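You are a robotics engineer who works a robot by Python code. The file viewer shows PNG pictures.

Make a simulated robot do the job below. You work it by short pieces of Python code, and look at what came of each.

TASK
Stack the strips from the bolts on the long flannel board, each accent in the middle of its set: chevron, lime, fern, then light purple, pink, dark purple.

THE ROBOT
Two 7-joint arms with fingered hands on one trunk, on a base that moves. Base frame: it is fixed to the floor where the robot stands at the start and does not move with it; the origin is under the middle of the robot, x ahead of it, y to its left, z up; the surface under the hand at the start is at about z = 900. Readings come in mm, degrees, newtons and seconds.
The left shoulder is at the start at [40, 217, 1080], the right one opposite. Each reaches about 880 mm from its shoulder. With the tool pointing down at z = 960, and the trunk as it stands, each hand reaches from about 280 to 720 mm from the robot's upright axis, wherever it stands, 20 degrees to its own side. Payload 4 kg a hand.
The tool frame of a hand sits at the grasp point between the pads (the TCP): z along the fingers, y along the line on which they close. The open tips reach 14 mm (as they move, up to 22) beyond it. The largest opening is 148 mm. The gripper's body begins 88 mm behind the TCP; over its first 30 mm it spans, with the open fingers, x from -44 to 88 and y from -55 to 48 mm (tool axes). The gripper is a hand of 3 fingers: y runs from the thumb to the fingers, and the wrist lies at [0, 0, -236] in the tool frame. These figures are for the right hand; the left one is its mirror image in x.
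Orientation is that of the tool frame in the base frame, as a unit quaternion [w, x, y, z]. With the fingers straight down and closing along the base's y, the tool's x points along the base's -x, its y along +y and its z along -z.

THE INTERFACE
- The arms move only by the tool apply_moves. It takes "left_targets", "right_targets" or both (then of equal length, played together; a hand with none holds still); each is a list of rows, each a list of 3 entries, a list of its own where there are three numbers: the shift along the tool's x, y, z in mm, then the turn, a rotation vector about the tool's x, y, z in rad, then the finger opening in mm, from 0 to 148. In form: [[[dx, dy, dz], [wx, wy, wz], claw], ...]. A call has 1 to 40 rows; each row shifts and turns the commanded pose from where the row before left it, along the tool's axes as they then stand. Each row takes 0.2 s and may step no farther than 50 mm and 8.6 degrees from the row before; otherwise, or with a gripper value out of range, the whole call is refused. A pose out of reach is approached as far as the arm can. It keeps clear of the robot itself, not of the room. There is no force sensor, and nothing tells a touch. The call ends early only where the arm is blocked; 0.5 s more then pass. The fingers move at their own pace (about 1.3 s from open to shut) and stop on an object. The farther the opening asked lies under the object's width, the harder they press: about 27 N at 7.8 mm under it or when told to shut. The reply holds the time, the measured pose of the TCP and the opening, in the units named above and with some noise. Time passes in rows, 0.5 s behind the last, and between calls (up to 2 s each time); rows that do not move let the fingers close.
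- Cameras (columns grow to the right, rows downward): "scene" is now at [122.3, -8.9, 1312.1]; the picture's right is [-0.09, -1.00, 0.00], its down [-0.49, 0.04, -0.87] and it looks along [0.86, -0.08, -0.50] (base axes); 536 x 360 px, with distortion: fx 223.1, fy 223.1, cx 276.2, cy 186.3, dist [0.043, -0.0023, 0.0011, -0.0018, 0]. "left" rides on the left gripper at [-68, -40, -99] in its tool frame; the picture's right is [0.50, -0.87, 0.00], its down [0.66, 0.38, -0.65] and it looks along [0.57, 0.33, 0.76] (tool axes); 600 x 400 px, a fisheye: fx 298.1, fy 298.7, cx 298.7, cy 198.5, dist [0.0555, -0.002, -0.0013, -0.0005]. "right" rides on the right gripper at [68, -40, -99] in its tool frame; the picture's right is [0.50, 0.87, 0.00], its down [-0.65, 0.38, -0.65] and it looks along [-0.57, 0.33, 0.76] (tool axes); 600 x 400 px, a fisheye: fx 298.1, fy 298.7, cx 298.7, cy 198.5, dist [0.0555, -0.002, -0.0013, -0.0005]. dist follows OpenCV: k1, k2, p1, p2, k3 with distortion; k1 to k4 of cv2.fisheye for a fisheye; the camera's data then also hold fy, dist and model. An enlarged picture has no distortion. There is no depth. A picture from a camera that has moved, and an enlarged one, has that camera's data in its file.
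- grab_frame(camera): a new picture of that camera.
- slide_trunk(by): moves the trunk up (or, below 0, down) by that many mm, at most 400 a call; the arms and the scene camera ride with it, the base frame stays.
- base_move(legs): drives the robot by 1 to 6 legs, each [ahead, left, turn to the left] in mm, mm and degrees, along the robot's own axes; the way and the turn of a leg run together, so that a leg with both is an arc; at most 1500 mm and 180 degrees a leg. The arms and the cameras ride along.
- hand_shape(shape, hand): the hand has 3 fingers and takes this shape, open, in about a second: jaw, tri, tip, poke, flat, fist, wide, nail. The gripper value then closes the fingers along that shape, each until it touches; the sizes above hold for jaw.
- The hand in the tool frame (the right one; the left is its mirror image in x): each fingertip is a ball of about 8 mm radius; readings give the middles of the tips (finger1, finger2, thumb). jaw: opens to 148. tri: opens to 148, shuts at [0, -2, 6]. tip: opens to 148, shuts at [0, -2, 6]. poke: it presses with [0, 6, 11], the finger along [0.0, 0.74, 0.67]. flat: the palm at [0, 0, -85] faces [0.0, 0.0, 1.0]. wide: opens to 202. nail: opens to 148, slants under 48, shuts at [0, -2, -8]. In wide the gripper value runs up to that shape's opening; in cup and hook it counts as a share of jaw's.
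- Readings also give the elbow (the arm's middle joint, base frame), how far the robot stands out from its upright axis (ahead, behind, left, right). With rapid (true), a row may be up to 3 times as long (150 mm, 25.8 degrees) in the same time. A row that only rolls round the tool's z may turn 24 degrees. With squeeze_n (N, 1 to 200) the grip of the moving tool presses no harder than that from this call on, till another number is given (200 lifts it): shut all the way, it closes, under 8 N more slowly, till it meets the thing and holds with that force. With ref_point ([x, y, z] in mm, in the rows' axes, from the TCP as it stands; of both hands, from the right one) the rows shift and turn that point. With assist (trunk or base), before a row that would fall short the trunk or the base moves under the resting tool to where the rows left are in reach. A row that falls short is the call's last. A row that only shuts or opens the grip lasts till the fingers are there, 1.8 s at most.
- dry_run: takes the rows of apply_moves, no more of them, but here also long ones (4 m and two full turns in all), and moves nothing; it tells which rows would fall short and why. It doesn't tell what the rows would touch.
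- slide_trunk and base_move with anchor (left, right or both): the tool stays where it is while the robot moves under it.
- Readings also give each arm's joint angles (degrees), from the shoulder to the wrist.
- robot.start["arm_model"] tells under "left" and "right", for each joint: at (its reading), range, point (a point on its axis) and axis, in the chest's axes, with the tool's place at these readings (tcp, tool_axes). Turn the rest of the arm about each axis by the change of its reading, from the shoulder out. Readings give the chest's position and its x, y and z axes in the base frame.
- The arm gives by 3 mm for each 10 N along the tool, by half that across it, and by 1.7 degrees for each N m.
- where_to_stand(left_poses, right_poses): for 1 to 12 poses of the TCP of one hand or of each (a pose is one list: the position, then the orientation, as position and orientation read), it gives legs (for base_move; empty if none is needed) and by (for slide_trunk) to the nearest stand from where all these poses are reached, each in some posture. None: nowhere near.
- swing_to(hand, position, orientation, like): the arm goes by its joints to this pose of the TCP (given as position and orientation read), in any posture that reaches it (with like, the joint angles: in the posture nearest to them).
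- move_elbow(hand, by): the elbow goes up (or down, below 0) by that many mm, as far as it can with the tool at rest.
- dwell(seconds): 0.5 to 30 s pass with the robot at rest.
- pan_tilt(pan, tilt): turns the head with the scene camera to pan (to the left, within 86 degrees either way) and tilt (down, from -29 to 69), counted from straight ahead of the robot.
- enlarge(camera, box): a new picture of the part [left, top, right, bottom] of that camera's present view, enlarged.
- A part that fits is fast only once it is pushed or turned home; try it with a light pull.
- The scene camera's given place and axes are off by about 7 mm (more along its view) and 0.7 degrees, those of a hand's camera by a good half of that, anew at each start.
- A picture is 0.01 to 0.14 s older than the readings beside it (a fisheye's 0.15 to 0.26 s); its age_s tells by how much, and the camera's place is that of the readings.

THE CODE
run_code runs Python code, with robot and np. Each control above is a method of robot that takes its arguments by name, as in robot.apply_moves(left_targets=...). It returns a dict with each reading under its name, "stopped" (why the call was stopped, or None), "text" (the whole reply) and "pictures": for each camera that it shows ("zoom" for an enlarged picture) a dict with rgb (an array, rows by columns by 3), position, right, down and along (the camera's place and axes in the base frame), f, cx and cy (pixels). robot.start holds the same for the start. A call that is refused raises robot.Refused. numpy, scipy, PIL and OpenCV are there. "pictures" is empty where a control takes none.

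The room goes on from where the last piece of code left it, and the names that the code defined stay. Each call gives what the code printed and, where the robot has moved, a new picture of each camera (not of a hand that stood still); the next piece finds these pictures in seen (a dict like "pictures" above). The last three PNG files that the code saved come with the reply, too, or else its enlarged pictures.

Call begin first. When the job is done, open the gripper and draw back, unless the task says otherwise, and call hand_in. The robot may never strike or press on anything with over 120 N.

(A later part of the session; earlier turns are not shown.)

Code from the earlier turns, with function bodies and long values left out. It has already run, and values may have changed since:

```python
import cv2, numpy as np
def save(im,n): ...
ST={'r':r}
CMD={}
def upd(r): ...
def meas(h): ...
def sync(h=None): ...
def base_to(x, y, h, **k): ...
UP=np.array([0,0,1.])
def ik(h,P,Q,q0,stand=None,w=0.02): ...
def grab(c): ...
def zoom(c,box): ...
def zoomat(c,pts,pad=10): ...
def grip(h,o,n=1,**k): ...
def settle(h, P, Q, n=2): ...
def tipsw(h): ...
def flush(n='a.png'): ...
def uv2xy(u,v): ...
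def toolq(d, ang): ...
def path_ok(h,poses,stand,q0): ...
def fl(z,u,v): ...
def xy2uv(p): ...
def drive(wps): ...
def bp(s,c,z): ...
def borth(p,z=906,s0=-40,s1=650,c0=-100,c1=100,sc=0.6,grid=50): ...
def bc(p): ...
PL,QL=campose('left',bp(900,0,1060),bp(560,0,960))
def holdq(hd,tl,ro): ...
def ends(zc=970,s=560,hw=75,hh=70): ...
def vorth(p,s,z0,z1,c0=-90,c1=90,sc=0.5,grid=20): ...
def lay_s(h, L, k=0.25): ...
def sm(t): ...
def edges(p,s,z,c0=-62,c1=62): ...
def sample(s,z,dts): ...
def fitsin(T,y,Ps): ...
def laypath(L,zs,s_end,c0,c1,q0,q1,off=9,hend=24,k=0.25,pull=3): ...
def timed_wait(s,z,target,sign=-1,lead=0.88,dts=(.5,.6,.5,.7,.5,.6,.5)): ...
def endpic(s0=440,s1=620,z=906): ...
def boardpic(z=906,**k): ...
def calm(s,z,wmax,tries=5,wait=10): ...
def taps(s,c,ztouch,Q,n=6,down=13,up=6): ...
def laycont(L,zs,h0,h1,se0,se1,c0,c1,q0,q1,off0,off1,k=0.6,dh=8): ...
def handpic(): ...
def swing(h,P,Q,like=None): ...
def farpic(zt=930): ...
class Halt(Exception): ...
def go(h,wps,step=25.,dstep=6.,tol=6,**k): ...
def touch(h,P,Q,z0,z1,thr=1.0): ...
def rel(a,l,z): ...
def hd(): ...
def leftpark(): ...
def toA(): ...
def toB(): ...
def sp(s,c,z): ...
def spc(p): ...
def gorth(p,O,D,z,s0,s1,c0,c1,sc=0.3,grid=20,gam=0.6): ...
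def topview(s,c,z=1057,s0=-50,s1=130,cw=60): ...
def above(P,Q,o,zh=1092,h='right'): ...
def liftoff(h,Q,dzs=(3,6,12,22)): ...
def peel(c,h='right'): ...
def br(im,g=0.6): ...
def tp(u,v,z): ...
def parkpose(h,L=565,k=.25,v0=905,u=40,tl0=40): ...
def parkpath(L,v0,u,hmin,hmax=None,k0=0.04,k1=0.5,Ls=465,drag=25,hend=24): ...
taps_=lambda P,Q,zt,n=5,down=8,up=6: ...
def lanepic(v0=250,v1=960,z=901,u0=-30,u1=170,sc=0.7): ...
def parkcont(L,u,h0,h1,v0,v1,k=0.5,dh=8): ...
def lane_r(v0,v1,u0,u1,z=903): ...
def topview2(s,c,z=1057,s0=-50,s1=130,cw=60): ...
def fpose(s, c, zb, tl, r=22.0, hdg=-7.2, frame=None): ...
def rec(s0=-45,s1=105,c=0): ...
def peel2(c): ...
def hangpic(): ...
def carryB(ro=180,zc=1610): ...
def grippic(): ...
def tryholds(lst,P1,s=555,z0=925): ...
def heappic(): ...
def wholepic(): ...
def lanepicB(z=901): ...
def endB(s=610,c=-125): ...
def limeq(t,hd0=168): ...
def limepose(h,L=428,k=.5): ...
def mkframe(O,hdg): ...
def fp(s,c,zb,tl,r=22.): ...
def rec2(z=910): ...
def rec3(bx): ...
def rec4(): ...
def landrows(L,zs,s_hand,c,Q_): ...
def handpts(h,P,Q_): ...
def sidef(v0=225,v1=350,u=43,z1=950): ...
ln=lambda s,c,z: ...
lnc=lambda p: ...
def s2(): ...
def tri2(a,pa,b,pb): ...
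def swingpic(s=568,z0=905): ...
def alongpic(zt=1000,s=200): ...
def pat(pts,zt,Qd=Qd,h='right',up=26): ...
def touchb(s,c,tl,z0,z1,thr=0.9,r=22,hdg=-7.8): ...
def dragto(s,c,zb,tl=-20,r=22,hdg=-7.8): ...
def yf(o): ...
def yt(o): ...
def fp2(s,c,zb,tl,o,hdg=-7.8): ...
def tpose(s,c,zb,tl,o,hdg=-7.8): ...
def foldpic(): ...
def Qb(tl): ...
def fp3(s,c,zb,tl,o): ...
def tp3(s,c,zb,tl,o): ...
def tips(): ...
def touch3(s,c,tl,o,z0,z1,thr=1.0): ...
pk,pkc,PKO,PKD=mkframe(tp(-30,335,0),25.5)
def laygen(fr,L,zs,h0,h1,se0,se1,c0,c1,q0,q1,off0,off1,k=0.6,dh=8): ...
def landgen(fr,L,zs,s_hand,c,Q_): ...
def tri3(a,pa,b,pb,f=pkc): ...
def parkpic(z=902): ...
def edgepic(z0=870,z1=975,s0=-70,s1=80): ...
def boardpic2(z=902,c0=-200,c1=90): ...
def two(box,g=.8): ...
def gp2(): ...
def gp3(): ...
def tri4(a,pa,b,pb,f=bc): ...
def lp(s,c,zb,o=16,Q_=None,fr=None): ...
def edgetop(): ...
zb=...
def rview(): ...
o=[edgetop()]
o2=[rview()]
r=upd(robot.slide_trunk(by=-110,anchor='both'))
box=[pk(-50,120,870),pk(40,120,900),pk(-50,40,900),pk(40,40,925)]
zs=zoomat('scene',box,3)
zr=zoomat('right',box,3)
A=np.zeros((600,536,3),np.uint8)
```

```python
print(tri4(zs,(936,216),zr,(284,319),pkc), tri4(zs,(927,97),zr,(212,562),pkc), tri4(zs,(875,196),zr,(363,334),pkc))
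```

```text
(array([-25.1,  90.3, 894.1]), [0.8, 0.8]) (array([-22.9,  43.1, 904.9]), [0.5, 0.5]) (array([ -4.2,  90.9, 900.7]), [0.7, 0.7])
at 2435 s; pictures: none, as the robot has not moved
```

```python
HDG=27; BANK=0
Pc,Qc=tp3(-15,66.5,897,65,0)
grip('right',22,3,squeeze_n=6); grip('right',28,2)
go('right',[(Pc-PKD*35,Qc)],step=10); settle('right',Pc-PKD*35,Qc)
def ep2():
    box=[pk(-50,120,870),pk(40,120,900),pk(-50,40,900),pk(40,40,925)]
    return np.hstack([br(cv2.resize(zoom('right',[200,70,420,270])['rgb'],(393,357)),.6),br(zoomat('scene',box,3)['rgb'],.7)])
go('right',[(Pc-PKD*10,Qc)],step=5); o=[ep2()]
go('right',[(Pc,Qc)],step=3); o.append(ep2()); print(tips(), meas('right')[0]-Pc)
save(np.vstack(o),'a.png')
```

```text
[[-7.8, 86.4, 914.8], [-6.0, 48.1, 914.1], [-20.8, 66.9, 885.0]] [-0.   0.7 -0.1]
at 2443 s; pictures: scene, right, a.png
```

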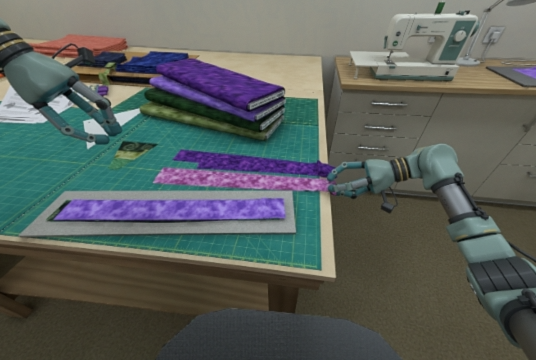

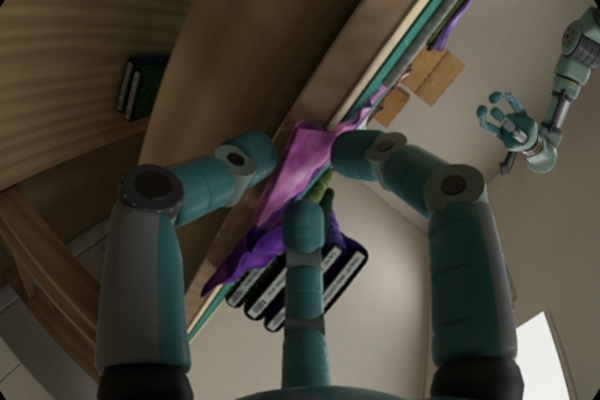

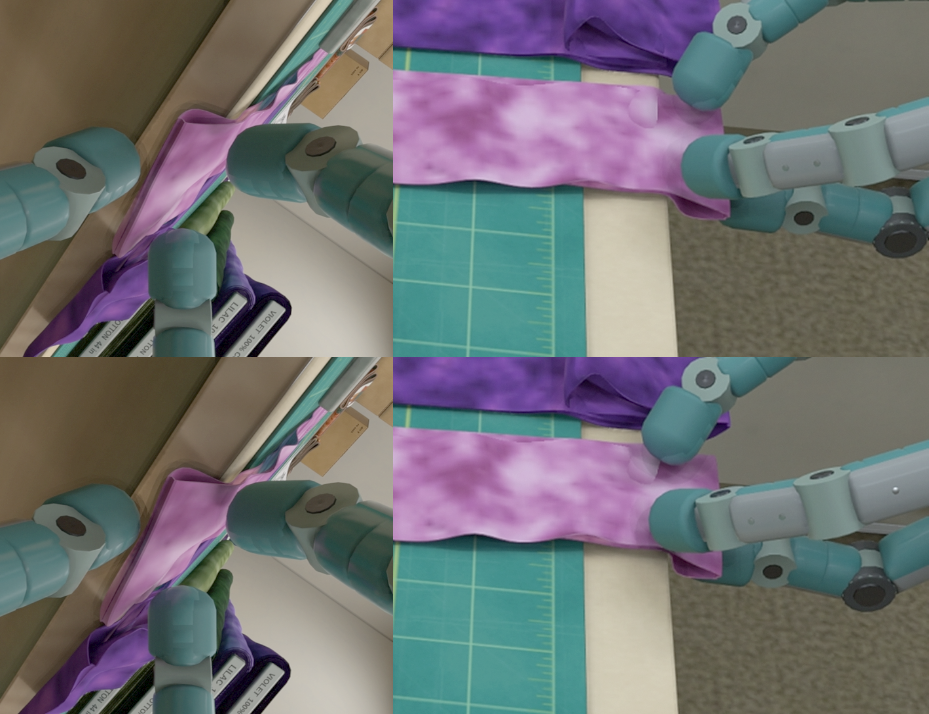

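```python
go('right',[(Pc+PKD*1.5+UP*.5,Qc)],step=3)
r=grip('right',0,10,squeeze_n=6); print(tips(), r['right_opening']); o=[ep2()]
go('right',[(Pc+UP*8,Qc),(Pc+UP*35,Qc)],step=5); print(tips()); 
p=meas('right')[0]; o.append(np.hstack([br(cv2.resize(zoom('right',[200,70,420,270])['rgb'],(393,357)),.6),br(zoomat('scene',[p+PKD*70+UP*25,p-PKD*30-UP*45],3)['rgb'],.7)]))
save(np.vstack(o),'a.png')
```

```text
[[-6.8, 74.6, 908.8], [-5.5, 59.4, 908.8], [-11.3, 67.1, 896.5]] 0.1
[[-6.5, 74.6, 944.5], [-5.1, 59.5, 944.5], [-9.8, 66.8, 932.6]]
at 2448 s; pictures: scene, right, a.png
```

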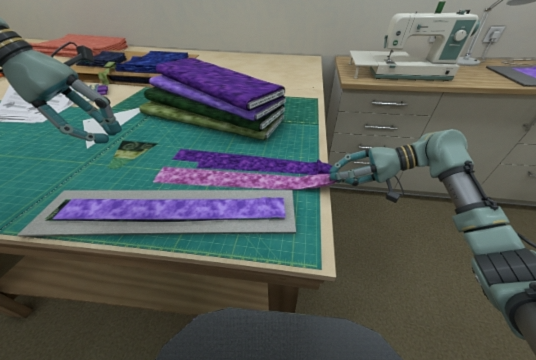

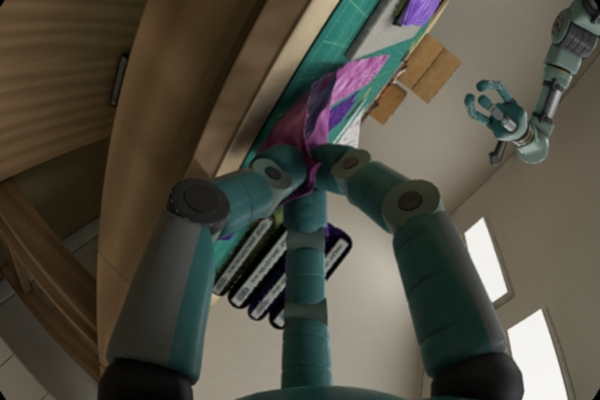

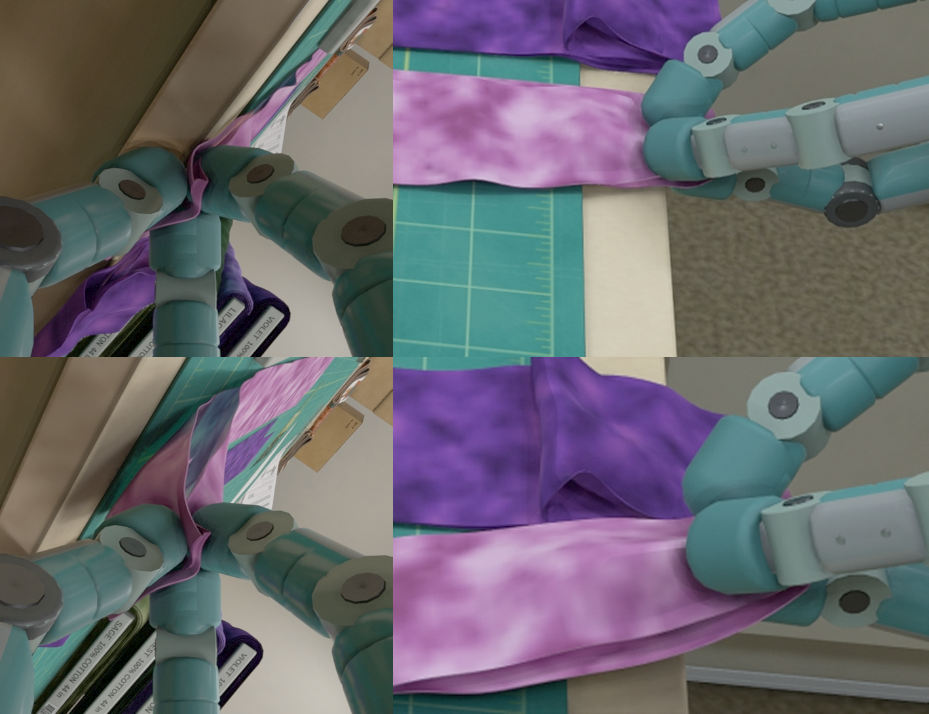

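```python
L=521; ZS=900.5; SE=-17+L
def peelgen(fr,L,zs,h0,h1,se,c0,c1,q0,q1,off=10): return laygen(fr,L,zs,h1,h0,se,se,c1,c0,q1,q0,off,off,k=.5)[::-1][1:]+[(fr(se-lay_s(h1,L,.5)-off,c1,zs+h1),holdq(*q1),None,1)]
go('left',[(meas('left')[0]+UP*80,None,100)],step=25)
go('right',peelgen(pk,L,ZS,38,220,SE,66.5,68,(27,65,180),(28,52,180),5))
r=upd(robot.slide_trunk(by=215,anchor='right')); print(r['stopped']); sync('right'); sync('left')
r=base_to(*uv2xy(330,-350),-61.5,anchor='right'); print(r['stopped']); sync('right'); sync('left')
upd(robot.pan_tilt(pan=5,tilt=52))
go('left',[(PL+UP*90,QL,148),(PL,QL)],step=30)
go('right',peelgen(pk,L,ZS,220,470,SE,68,72,(28,52,180),(30,52,180),15)+[(pk(410,75,1440),holdq(31,52,180),None,6),(pk(420,80,1475),holdq(32,52,180),None,6)])
robot.dwell(seconds=1); print(ST['r']['right_joint angles'], bc(meas('right')[0]), ST['r']['chest position'])
save(boardpic2(),'a.png')
```

```text
None
None
[110.4, 1.0, -45.0, 22.3, 149.3, -126.2, -9.5] [ 314.6 -146.2 1476.7] [472.1, 650.1, 1331.8]
at 2485 s; pictures: scene, right, left, a.png
```

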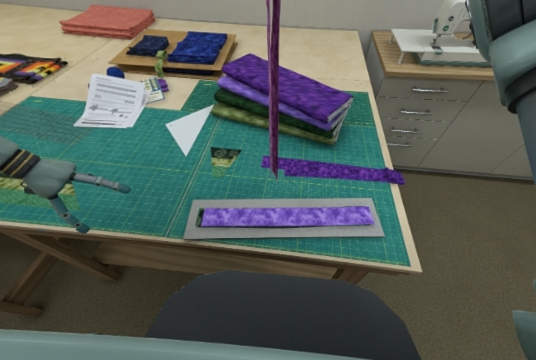

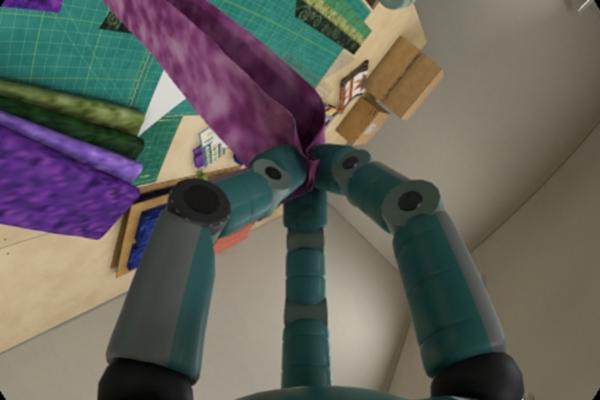

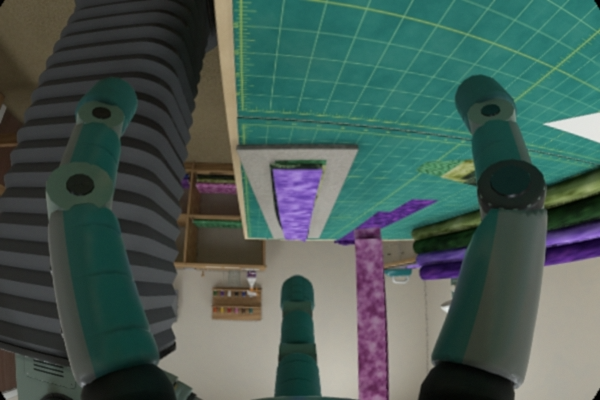

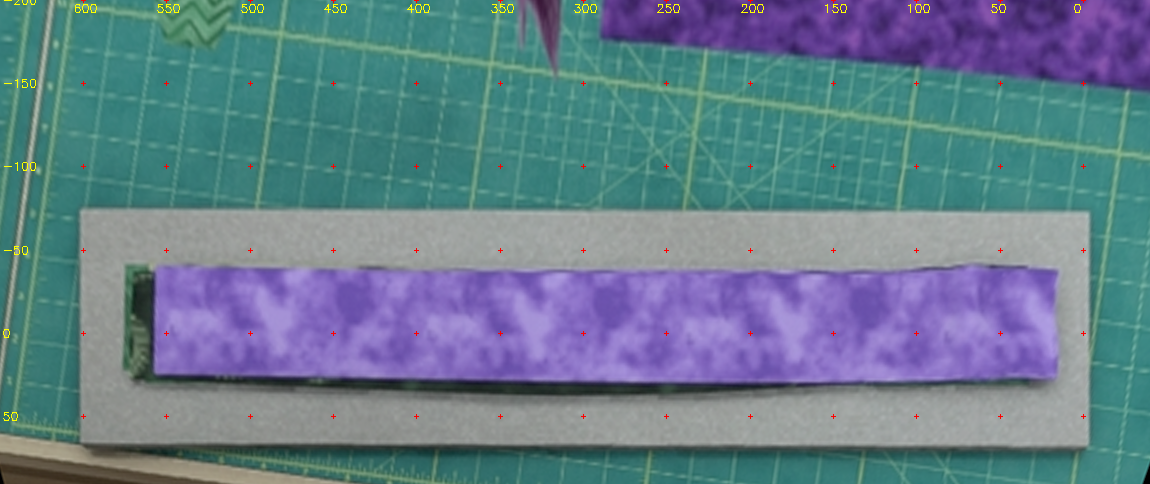

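```python
go('right',[(bp(430,-40,1480),holdq(33,52,180)),(bp(535,0,1460),holdq(34,52,180))],step=7,dstep=2)
robot.dwell(seconds=2)
print(ST['r']['right_joint angles'])
save(swingpic(548,915),'a.png')
a,b,im=ends(950,548,65,50); save(br(im,.8),'b.png'); print(bc(meas('right')[0]))
```

```text
[100.4, -8.9, -45.5, 70.5, 127.2, -99.5, 20.2]
[ 539.9    1.1 1459.8]
at 2499 s; pictures: scene, right, a.png, b.png
```

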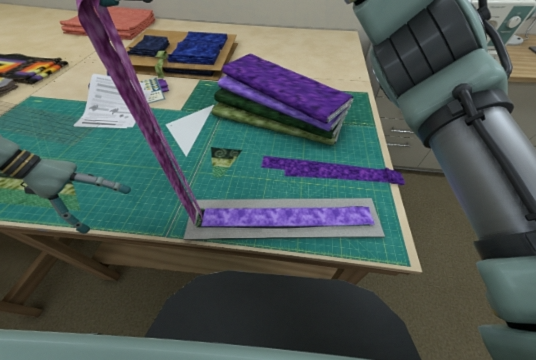

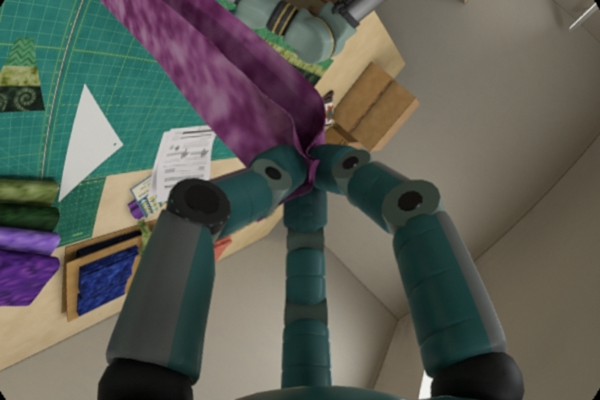

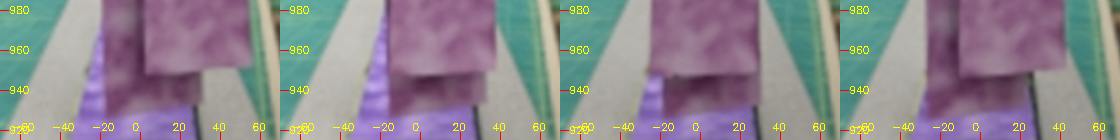

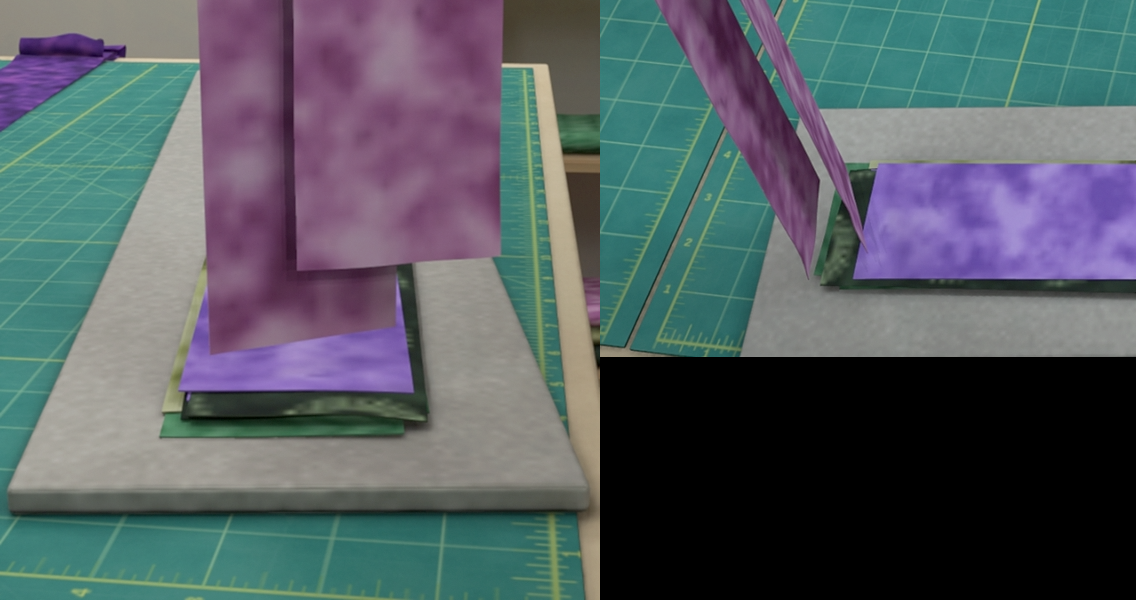

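```python
r=base_to(*uv2xy(480,-340),-61.5,anchor='both'); print(r['stopped']); sync('right'); sync('left')
q=ST['r']['right_joint angles']
for tl in (30,20,10,0): print(tl, ik('right',bp(540,0,1455),holdq(25,tl,180),q))
go('right',[(bp(540,0,1462),holdq(28,25,180))],step=7,dstep=1.2)
robot.dwell(seconds=2)
print(ST['r']['right_joint angles'])
save(swingpic(548,915),'a.png')
a,b,im=ends(950,548,65,50); save(br(im,.8),'b.png'); print(bc(meas('right')[0]))
```

```text
None
30 (array([ 112.5,    8.6,  -58.5,   81.5,  150.8, -117.4,   39.3]), np.float64(0.012399224525215274), 13.231445785170223)
20 (array([ 118.9,    4.3,  -65.9,   72.7,  159.9, -126.1,   40.2]), np.float64(0.019397707040997685), 4.054610980359854)
10 (array([ 121.5,    1.4,  -68.3,   71.3,  161. , -131.5,   43.7]), np.float64(14.417970531664793), 3.0000000079365066)
0 (array([ 125.6,   -0.5,  -74.1,   71.1,  161. , -131.7,   42.4]), np.float64(30.616567032807705), 3.000000000931607)
[117.1, 6.0, -62.4, 74.5, 157.9, -122.9, 36.5]
[ 542.3   -0.  1462.7]
at 2514 s; pictures: scene, right, a.png, b.png
```

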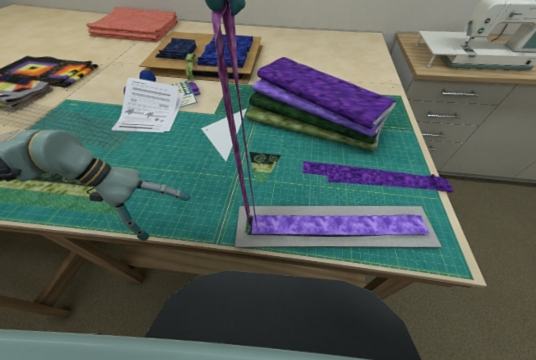

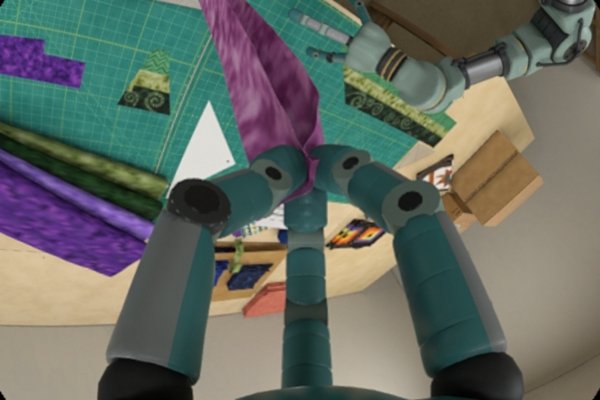

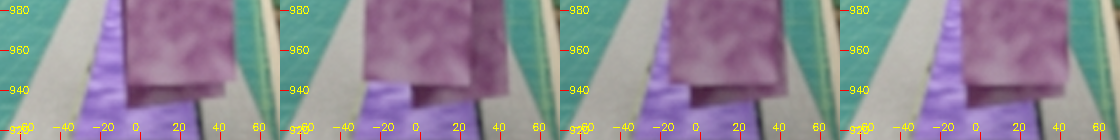

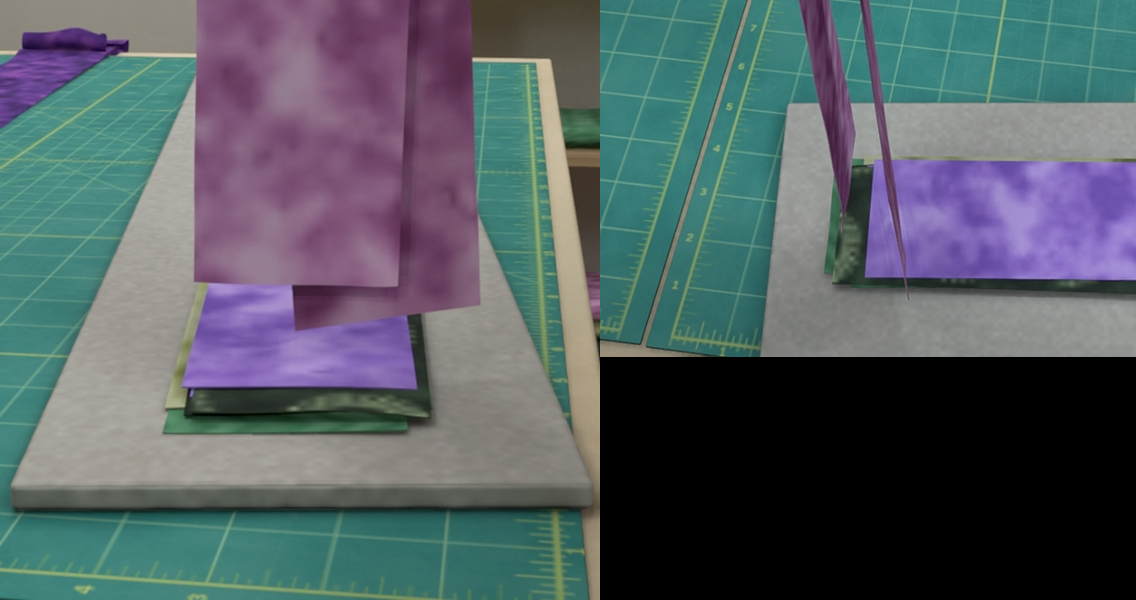

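```python
Qh=holdq(20,28,180)
go('right',[(bp(525,-10,1455),Qh,None,12)])
taps(525,-10,1434,Qh,n=6,down=4,up=10)
go('right',[(bp(525,-10,1458),Qh,None,4)])
def endsview(s=535):
    a,b,im=ends(945,s,55,45); return a,b,np.hstack([im[100:460,:600],im[:360,600:]])
o=[]
for q_ in ((20,28,180),(20,28,172),(20,28,188)):
    go('right',[(bp(525,-10,1458),holdq(*q_),None,14)]); robot.dwell(seconds=1.5); o.append(br(endsview()[2],.8))
save(np.vstack(o),'a.png')
```

```text
at 2540 s; pictures: scene, right, a.png
```

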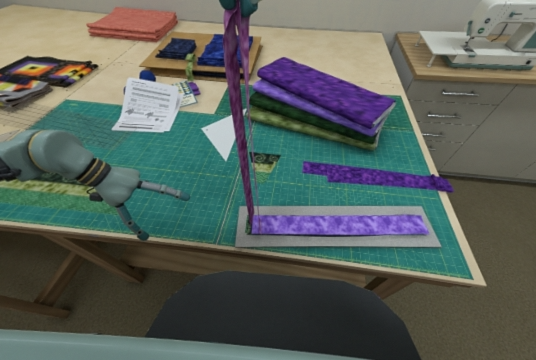

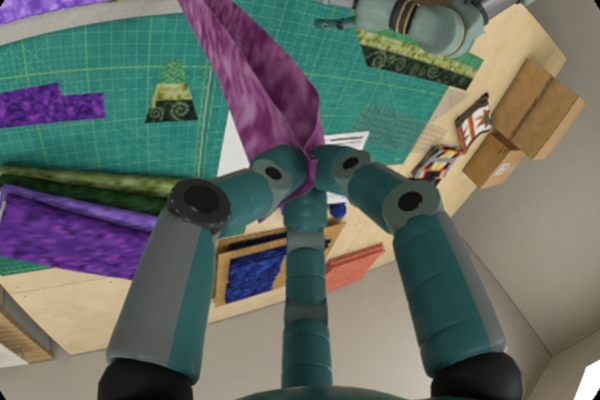

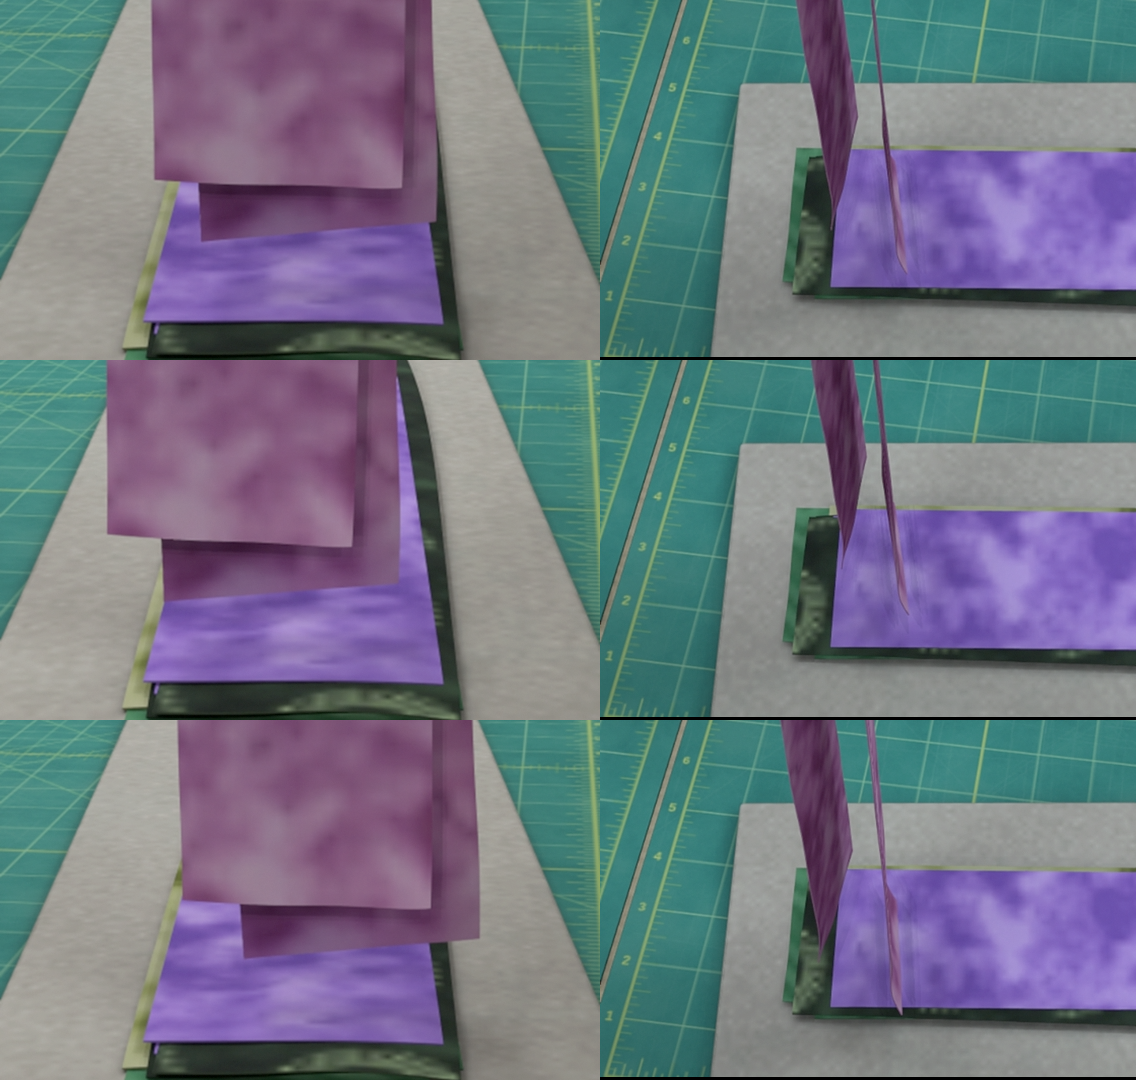

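```python
Qh=holdq(5,38,180)
go('right',[(bp(532,-10,1458),Qh,None,20)])
taps(532,-10,1433,Qh,n=4,down=4,up=10)
go('right',[(bp(532,-10,1455),Qh,None,4)]); robot.dwell(seconds=1)
save(swingpic(545,910),'a.png')
a,b,im=ends(945,545,55,45); save(br(im,.8),'b.png'); print(bc(meas('right')[0]), ST['r']['right_joint angles'])
```

```text
[ 534.1  -11.4 1457.5] [113.7, 14.6, -60.9, 94.6, 135.6, -103.6, 56.6]
at 2557 s; pictures: scene, right, a.png, b.png
```

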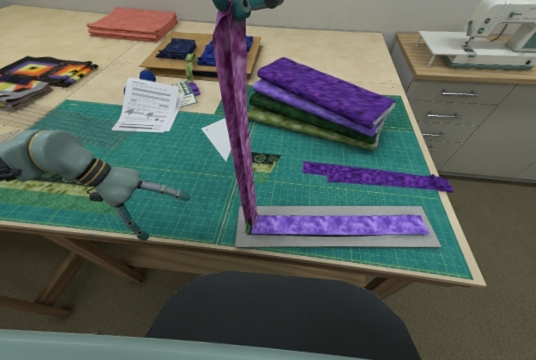

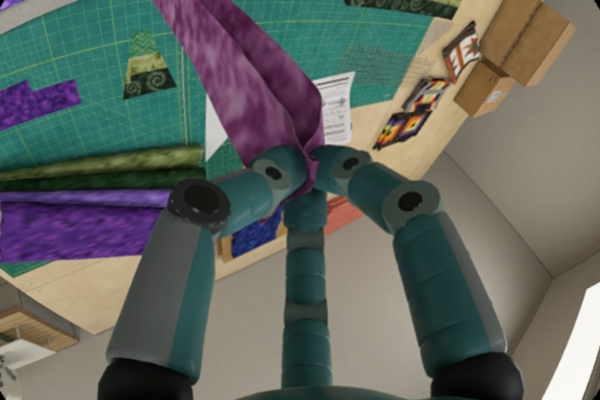

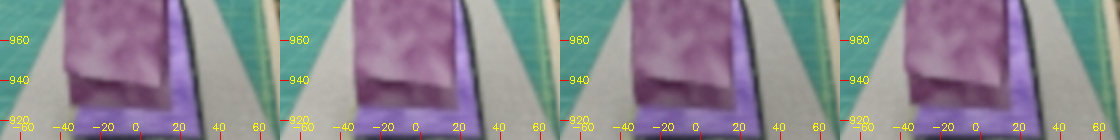

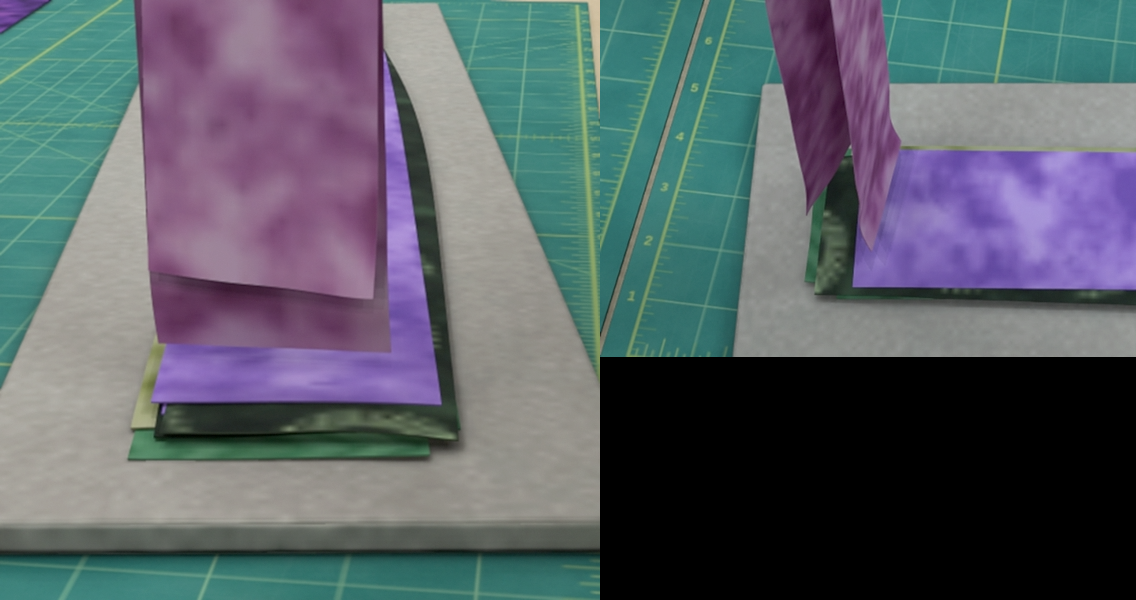

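```python
print(tri2(a,(901,143),b,(159,343)), tri2(a,(871,250),b,(390,351)), tri2(a,(807,215),b,(373,298)))
Qh=holdq(12,38,180)
go('right',[(bp(541,-1.5,1455),Qh,None,16)])
taps(541,-1.5,1434,Qh,n=2,down=3,up=10)
go('right',[(bp(541,-1.5,1453),Qh,None,4)]); robot.dwell(seconds=1)
save(swingpic(545,910),'a.png')
a,b,im=ends(945,545,55,45); save(br(im,.8),'b.png'); print(bc(meas('right')[0]), ST['r']['right_joint angles'])
```

```text
(array([534.9, -32.5, 922.8]), [2.0, 2.0]) (array([544.7,  18.9, 924.8]), [1.5, 1.5]) (array([568.8,  14.1, 945.3]), [1.4, 1.4])
[ 542.6   -3.5 1452.5] [111.4, 13.4, -58.4, 93.6, 137.6, -104.6, 50.6]
at 2569 s; pictures: scene, right, a.png, b.png
```

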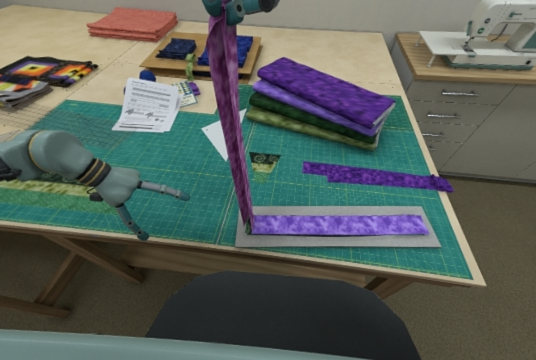

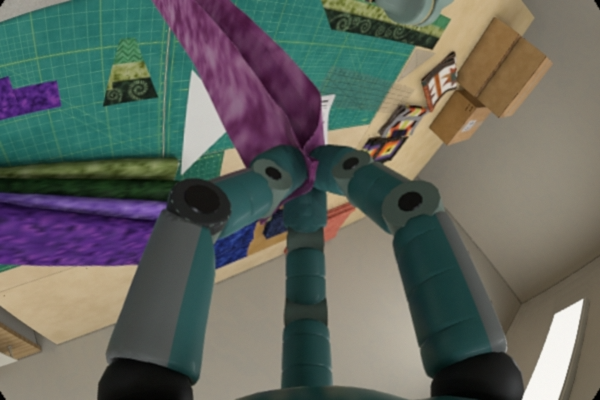

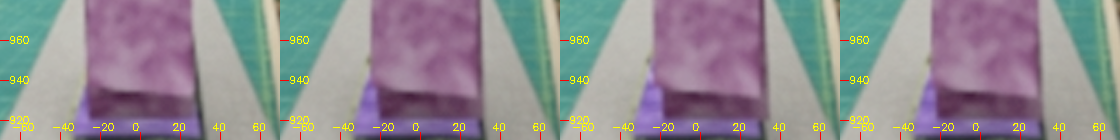

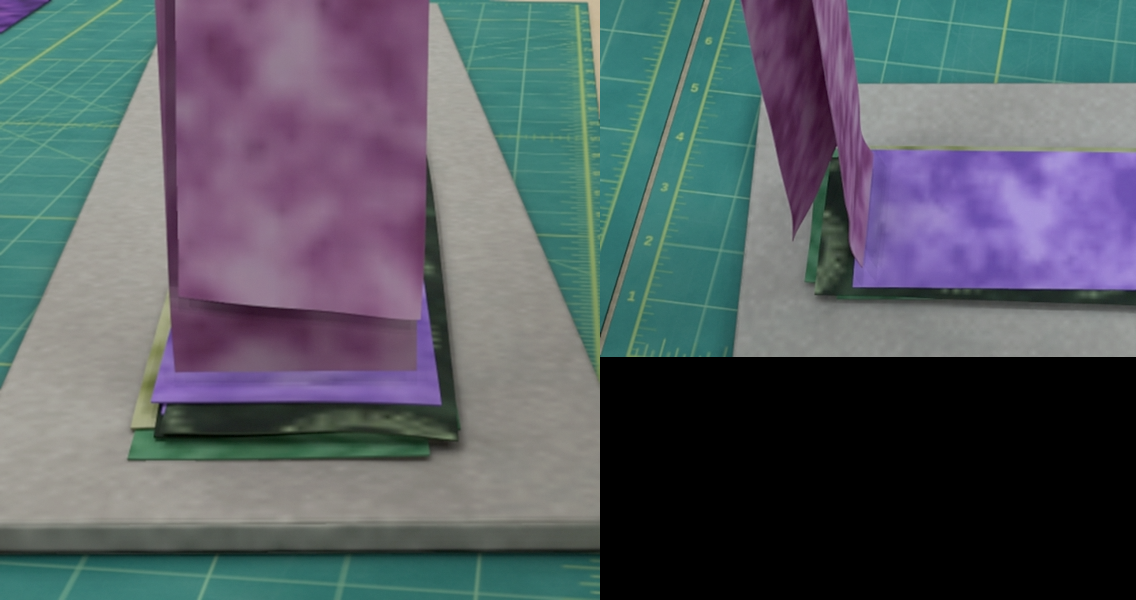

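```python
L=531; ZS=915
go('right',[(bp(542,-3,1460),Qh,None,8)])
go('right',landrows(L,ZS,542,-3,Qh))
robot.dwell(seconds=1)
a,b,im=ends(940,530,70,45); save(br(im,.8),'b.png'); save(endpic(420,600,916),'a.png'); print(bc(meas('right')[0]))
```

```text
[ 430.    -3.7 1391.6]
at 2575 s; pictures: scene, right, b.png, a.png
```

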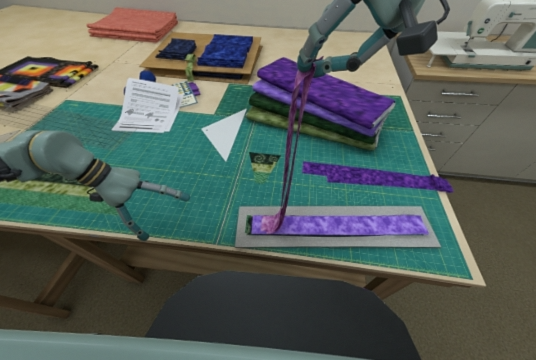

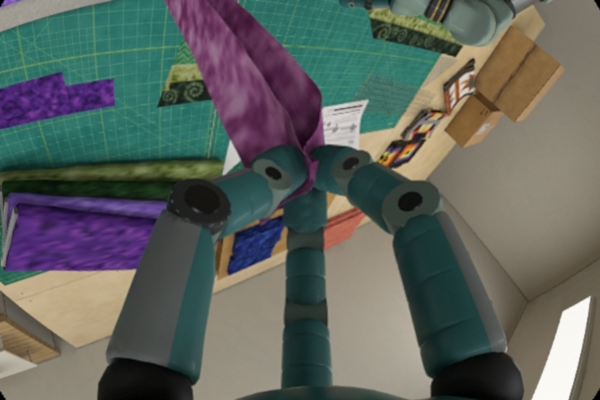

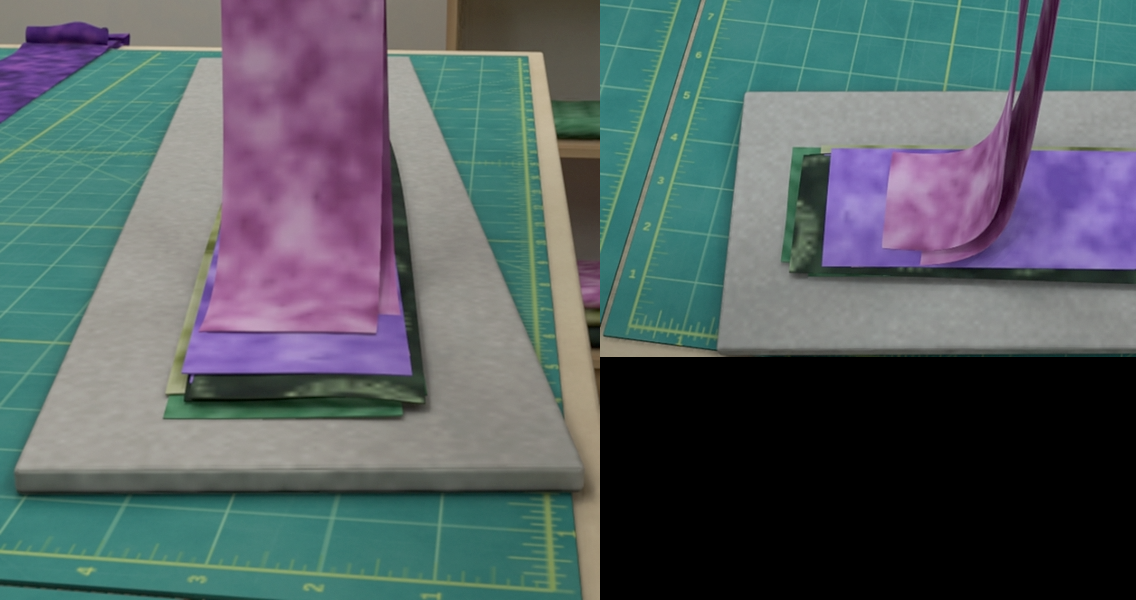

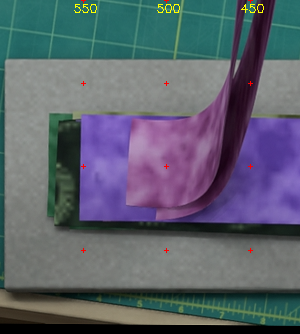

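```python
def landview():
    box=[bp(470,-45,905),bp(570,45,905),bp(470,45,950),bp(570,-45,950),bp(470,45,905),bp(570,-45,905)]
    a=zoomat('scene',box,0)['rgb']; b=zoomat('left',box,0)['rgb'][::-1,::-1]
    return br(np.hstack([cv2.resize(b[130:500],(486,300)),cv2.resize(a,(450,300))]),.8)
W=landrows(L,ZS,542,-3,Qh)[::-1]; o=[]
for k in (2,4,6):
    go('right',[(w[0],w[1],None,2) for w in W[k-1:k+1]]); o.append(landview())
save(np.vstack(o),'a.png'); print(bc(meas('right')[0]))
```

```text
[ 493.2   -4.5 1434.8]
at 2579 s; pictures: scene, right, a.png
```

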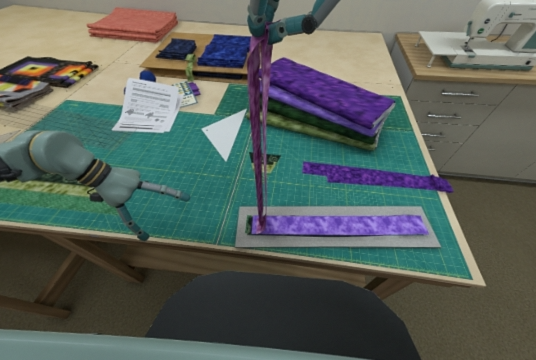

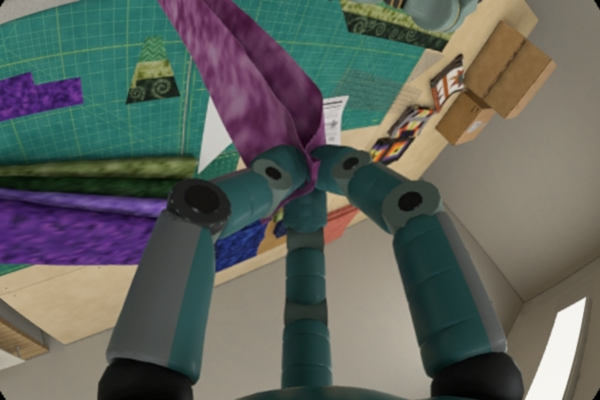

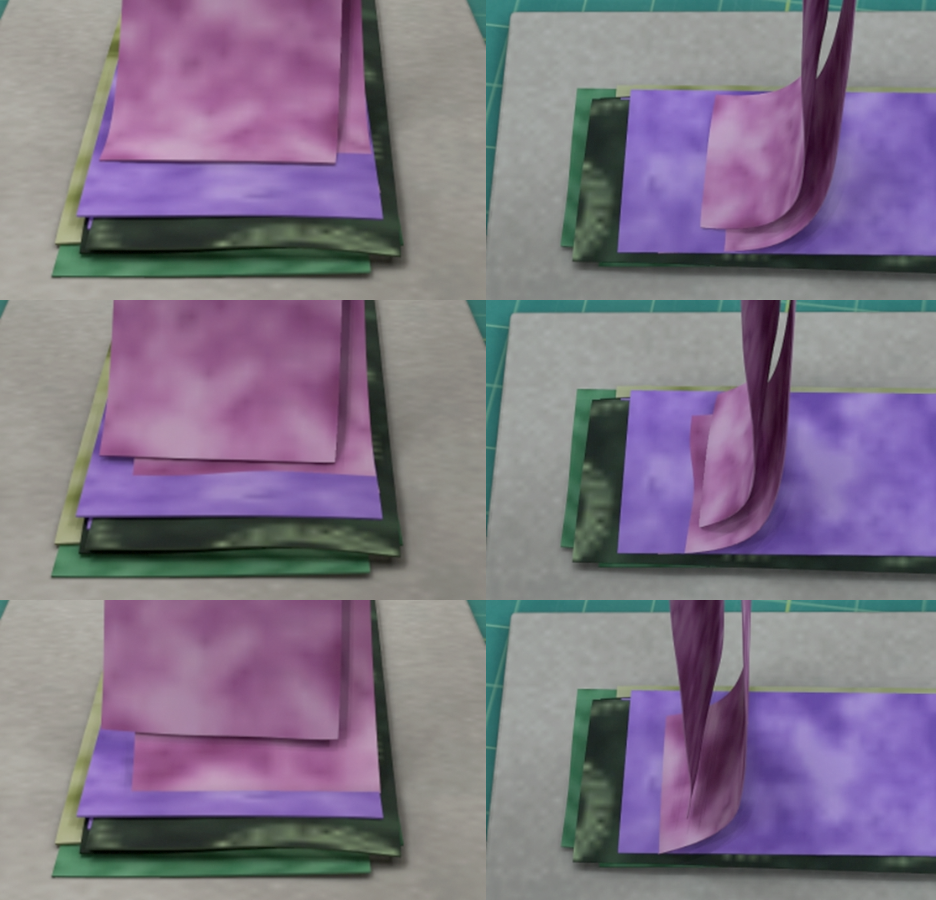

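```python
go('right',[(bp(510,-3,1442),Qh,None,3),(bp(535,-3,1446),Qh,None,4),(bp(542,-3,1458),Qh,None,4),(bp(556,-4,1458),Qh,None,14)])
taps(556,-4,1436,Qh,n=2,down=3,up=10)
go('right',[(bp(556,-4,1458),Qh,None,4)]); robot.dwell(seconds=1)
save(swingpic(560,910),'a.png')
a,b,im=ends(945,555,55,45); save(br(im,.8),'b.png'); print(bc(meas('right')[0]))
```

```text
[ 558.1   -4.8 1459.3]
at 2592 s; pictures: scene, right, a.png, b.png
```

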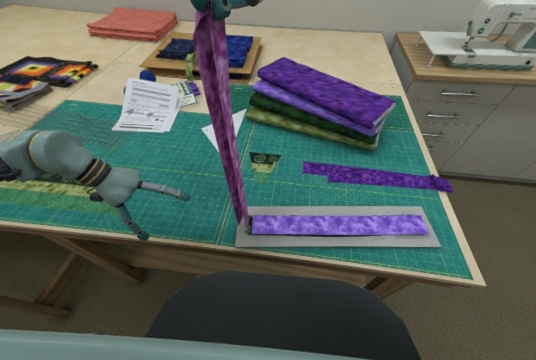

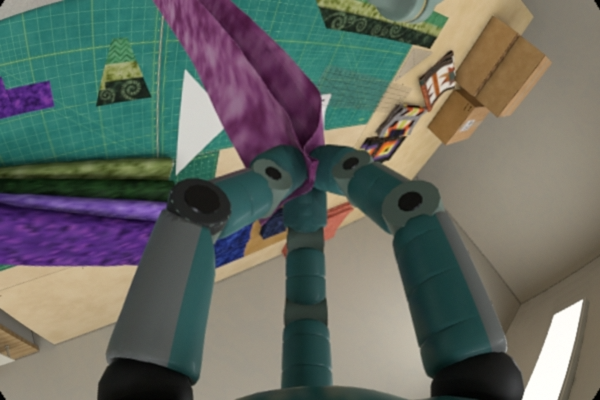

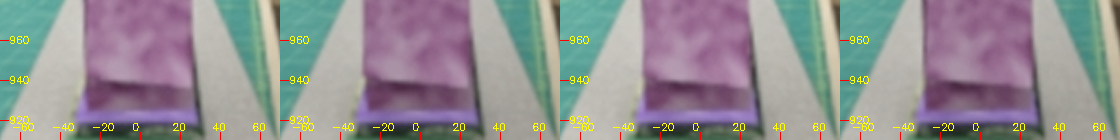

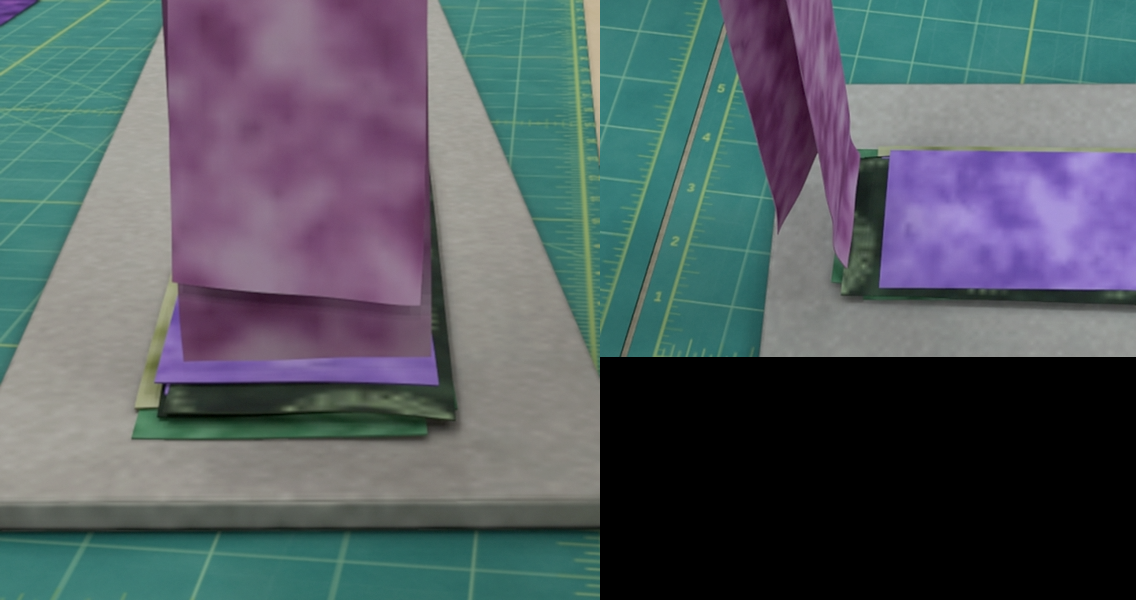

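```python
go('right',landrows(L,ZS,556,-4,Qh))
robot.dwell(seconds=.5); o=[landview()]
h0=L-56; off0=556-442-lay_s(h0,L,.35); print(off0)
go('right',laycont(L,ZS,h0,380,556,556,-4,-1,(12,38,180),(15,42,180),off0,0,k=0.35))
robot.dwell(seconds=1); o.append(landview())
save(np.vstack(o),'c.png'); save(boardpic(916),'a.png'); save(alongpic(),'b.png'); print(bc(meas('right')[0]))
```

```text
6.428674322300239
[ 318.9   -1.2 1294.5]
at 2600 s; pictures: scene, right, c.png, a.png, b.png
```

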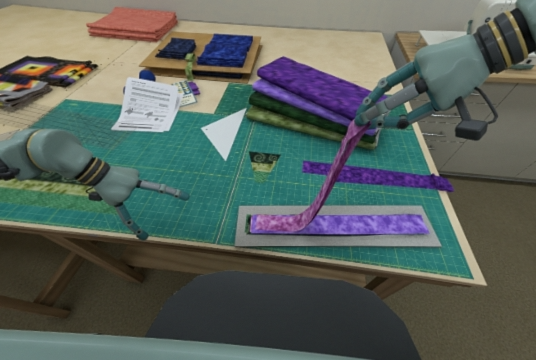

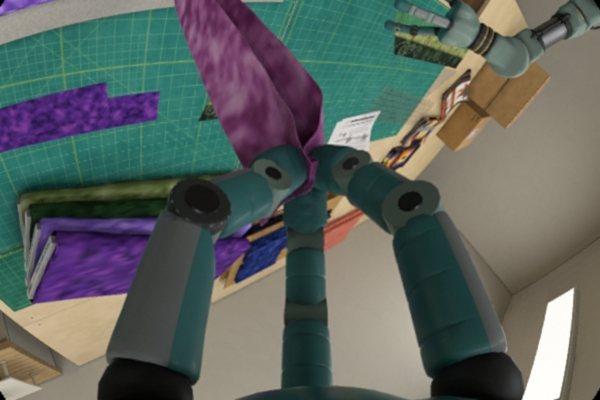

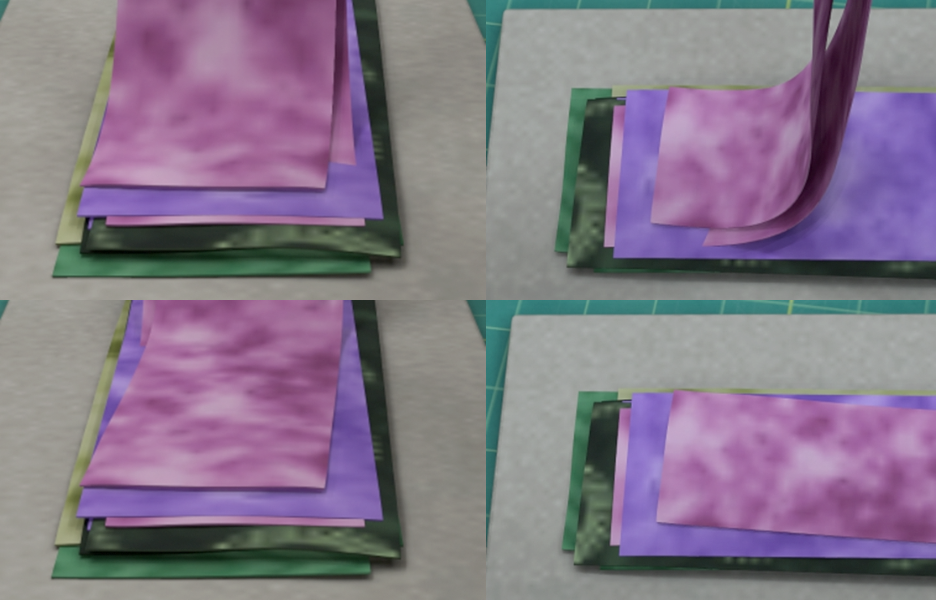

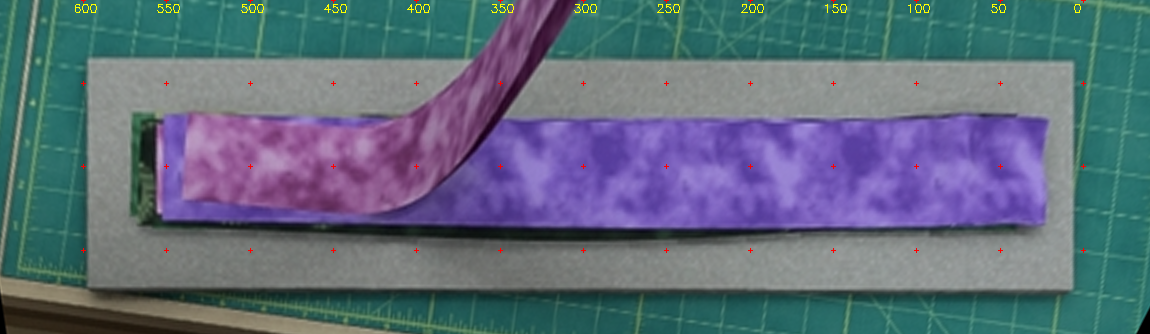

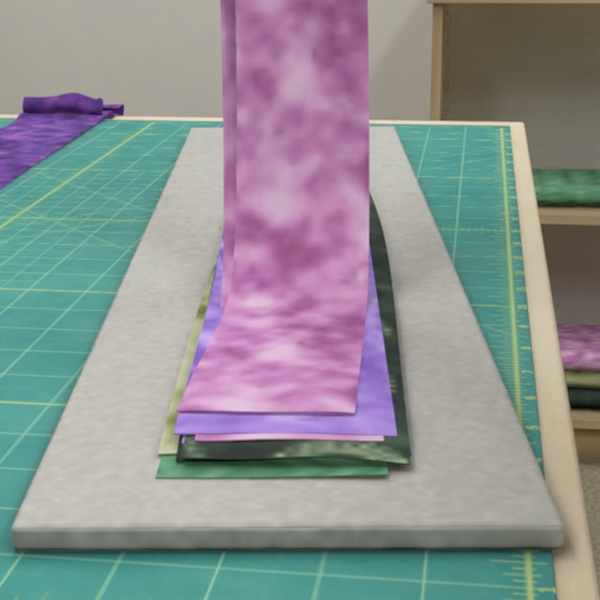

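```python
import inspect
print(meas('right') if 'meas' in globals() else None)
```

```text
(array([ 707.9,  261.1, 1294.5]), Rotation.from_matrix(array([[-0.3,  0.7,  0.6],
                            [ 1. ,  0.2,  0.2],
                            [ 0. ,  0.7, -0.7]])))
at 2600 s; pictures: none, as the robot has not moved
```

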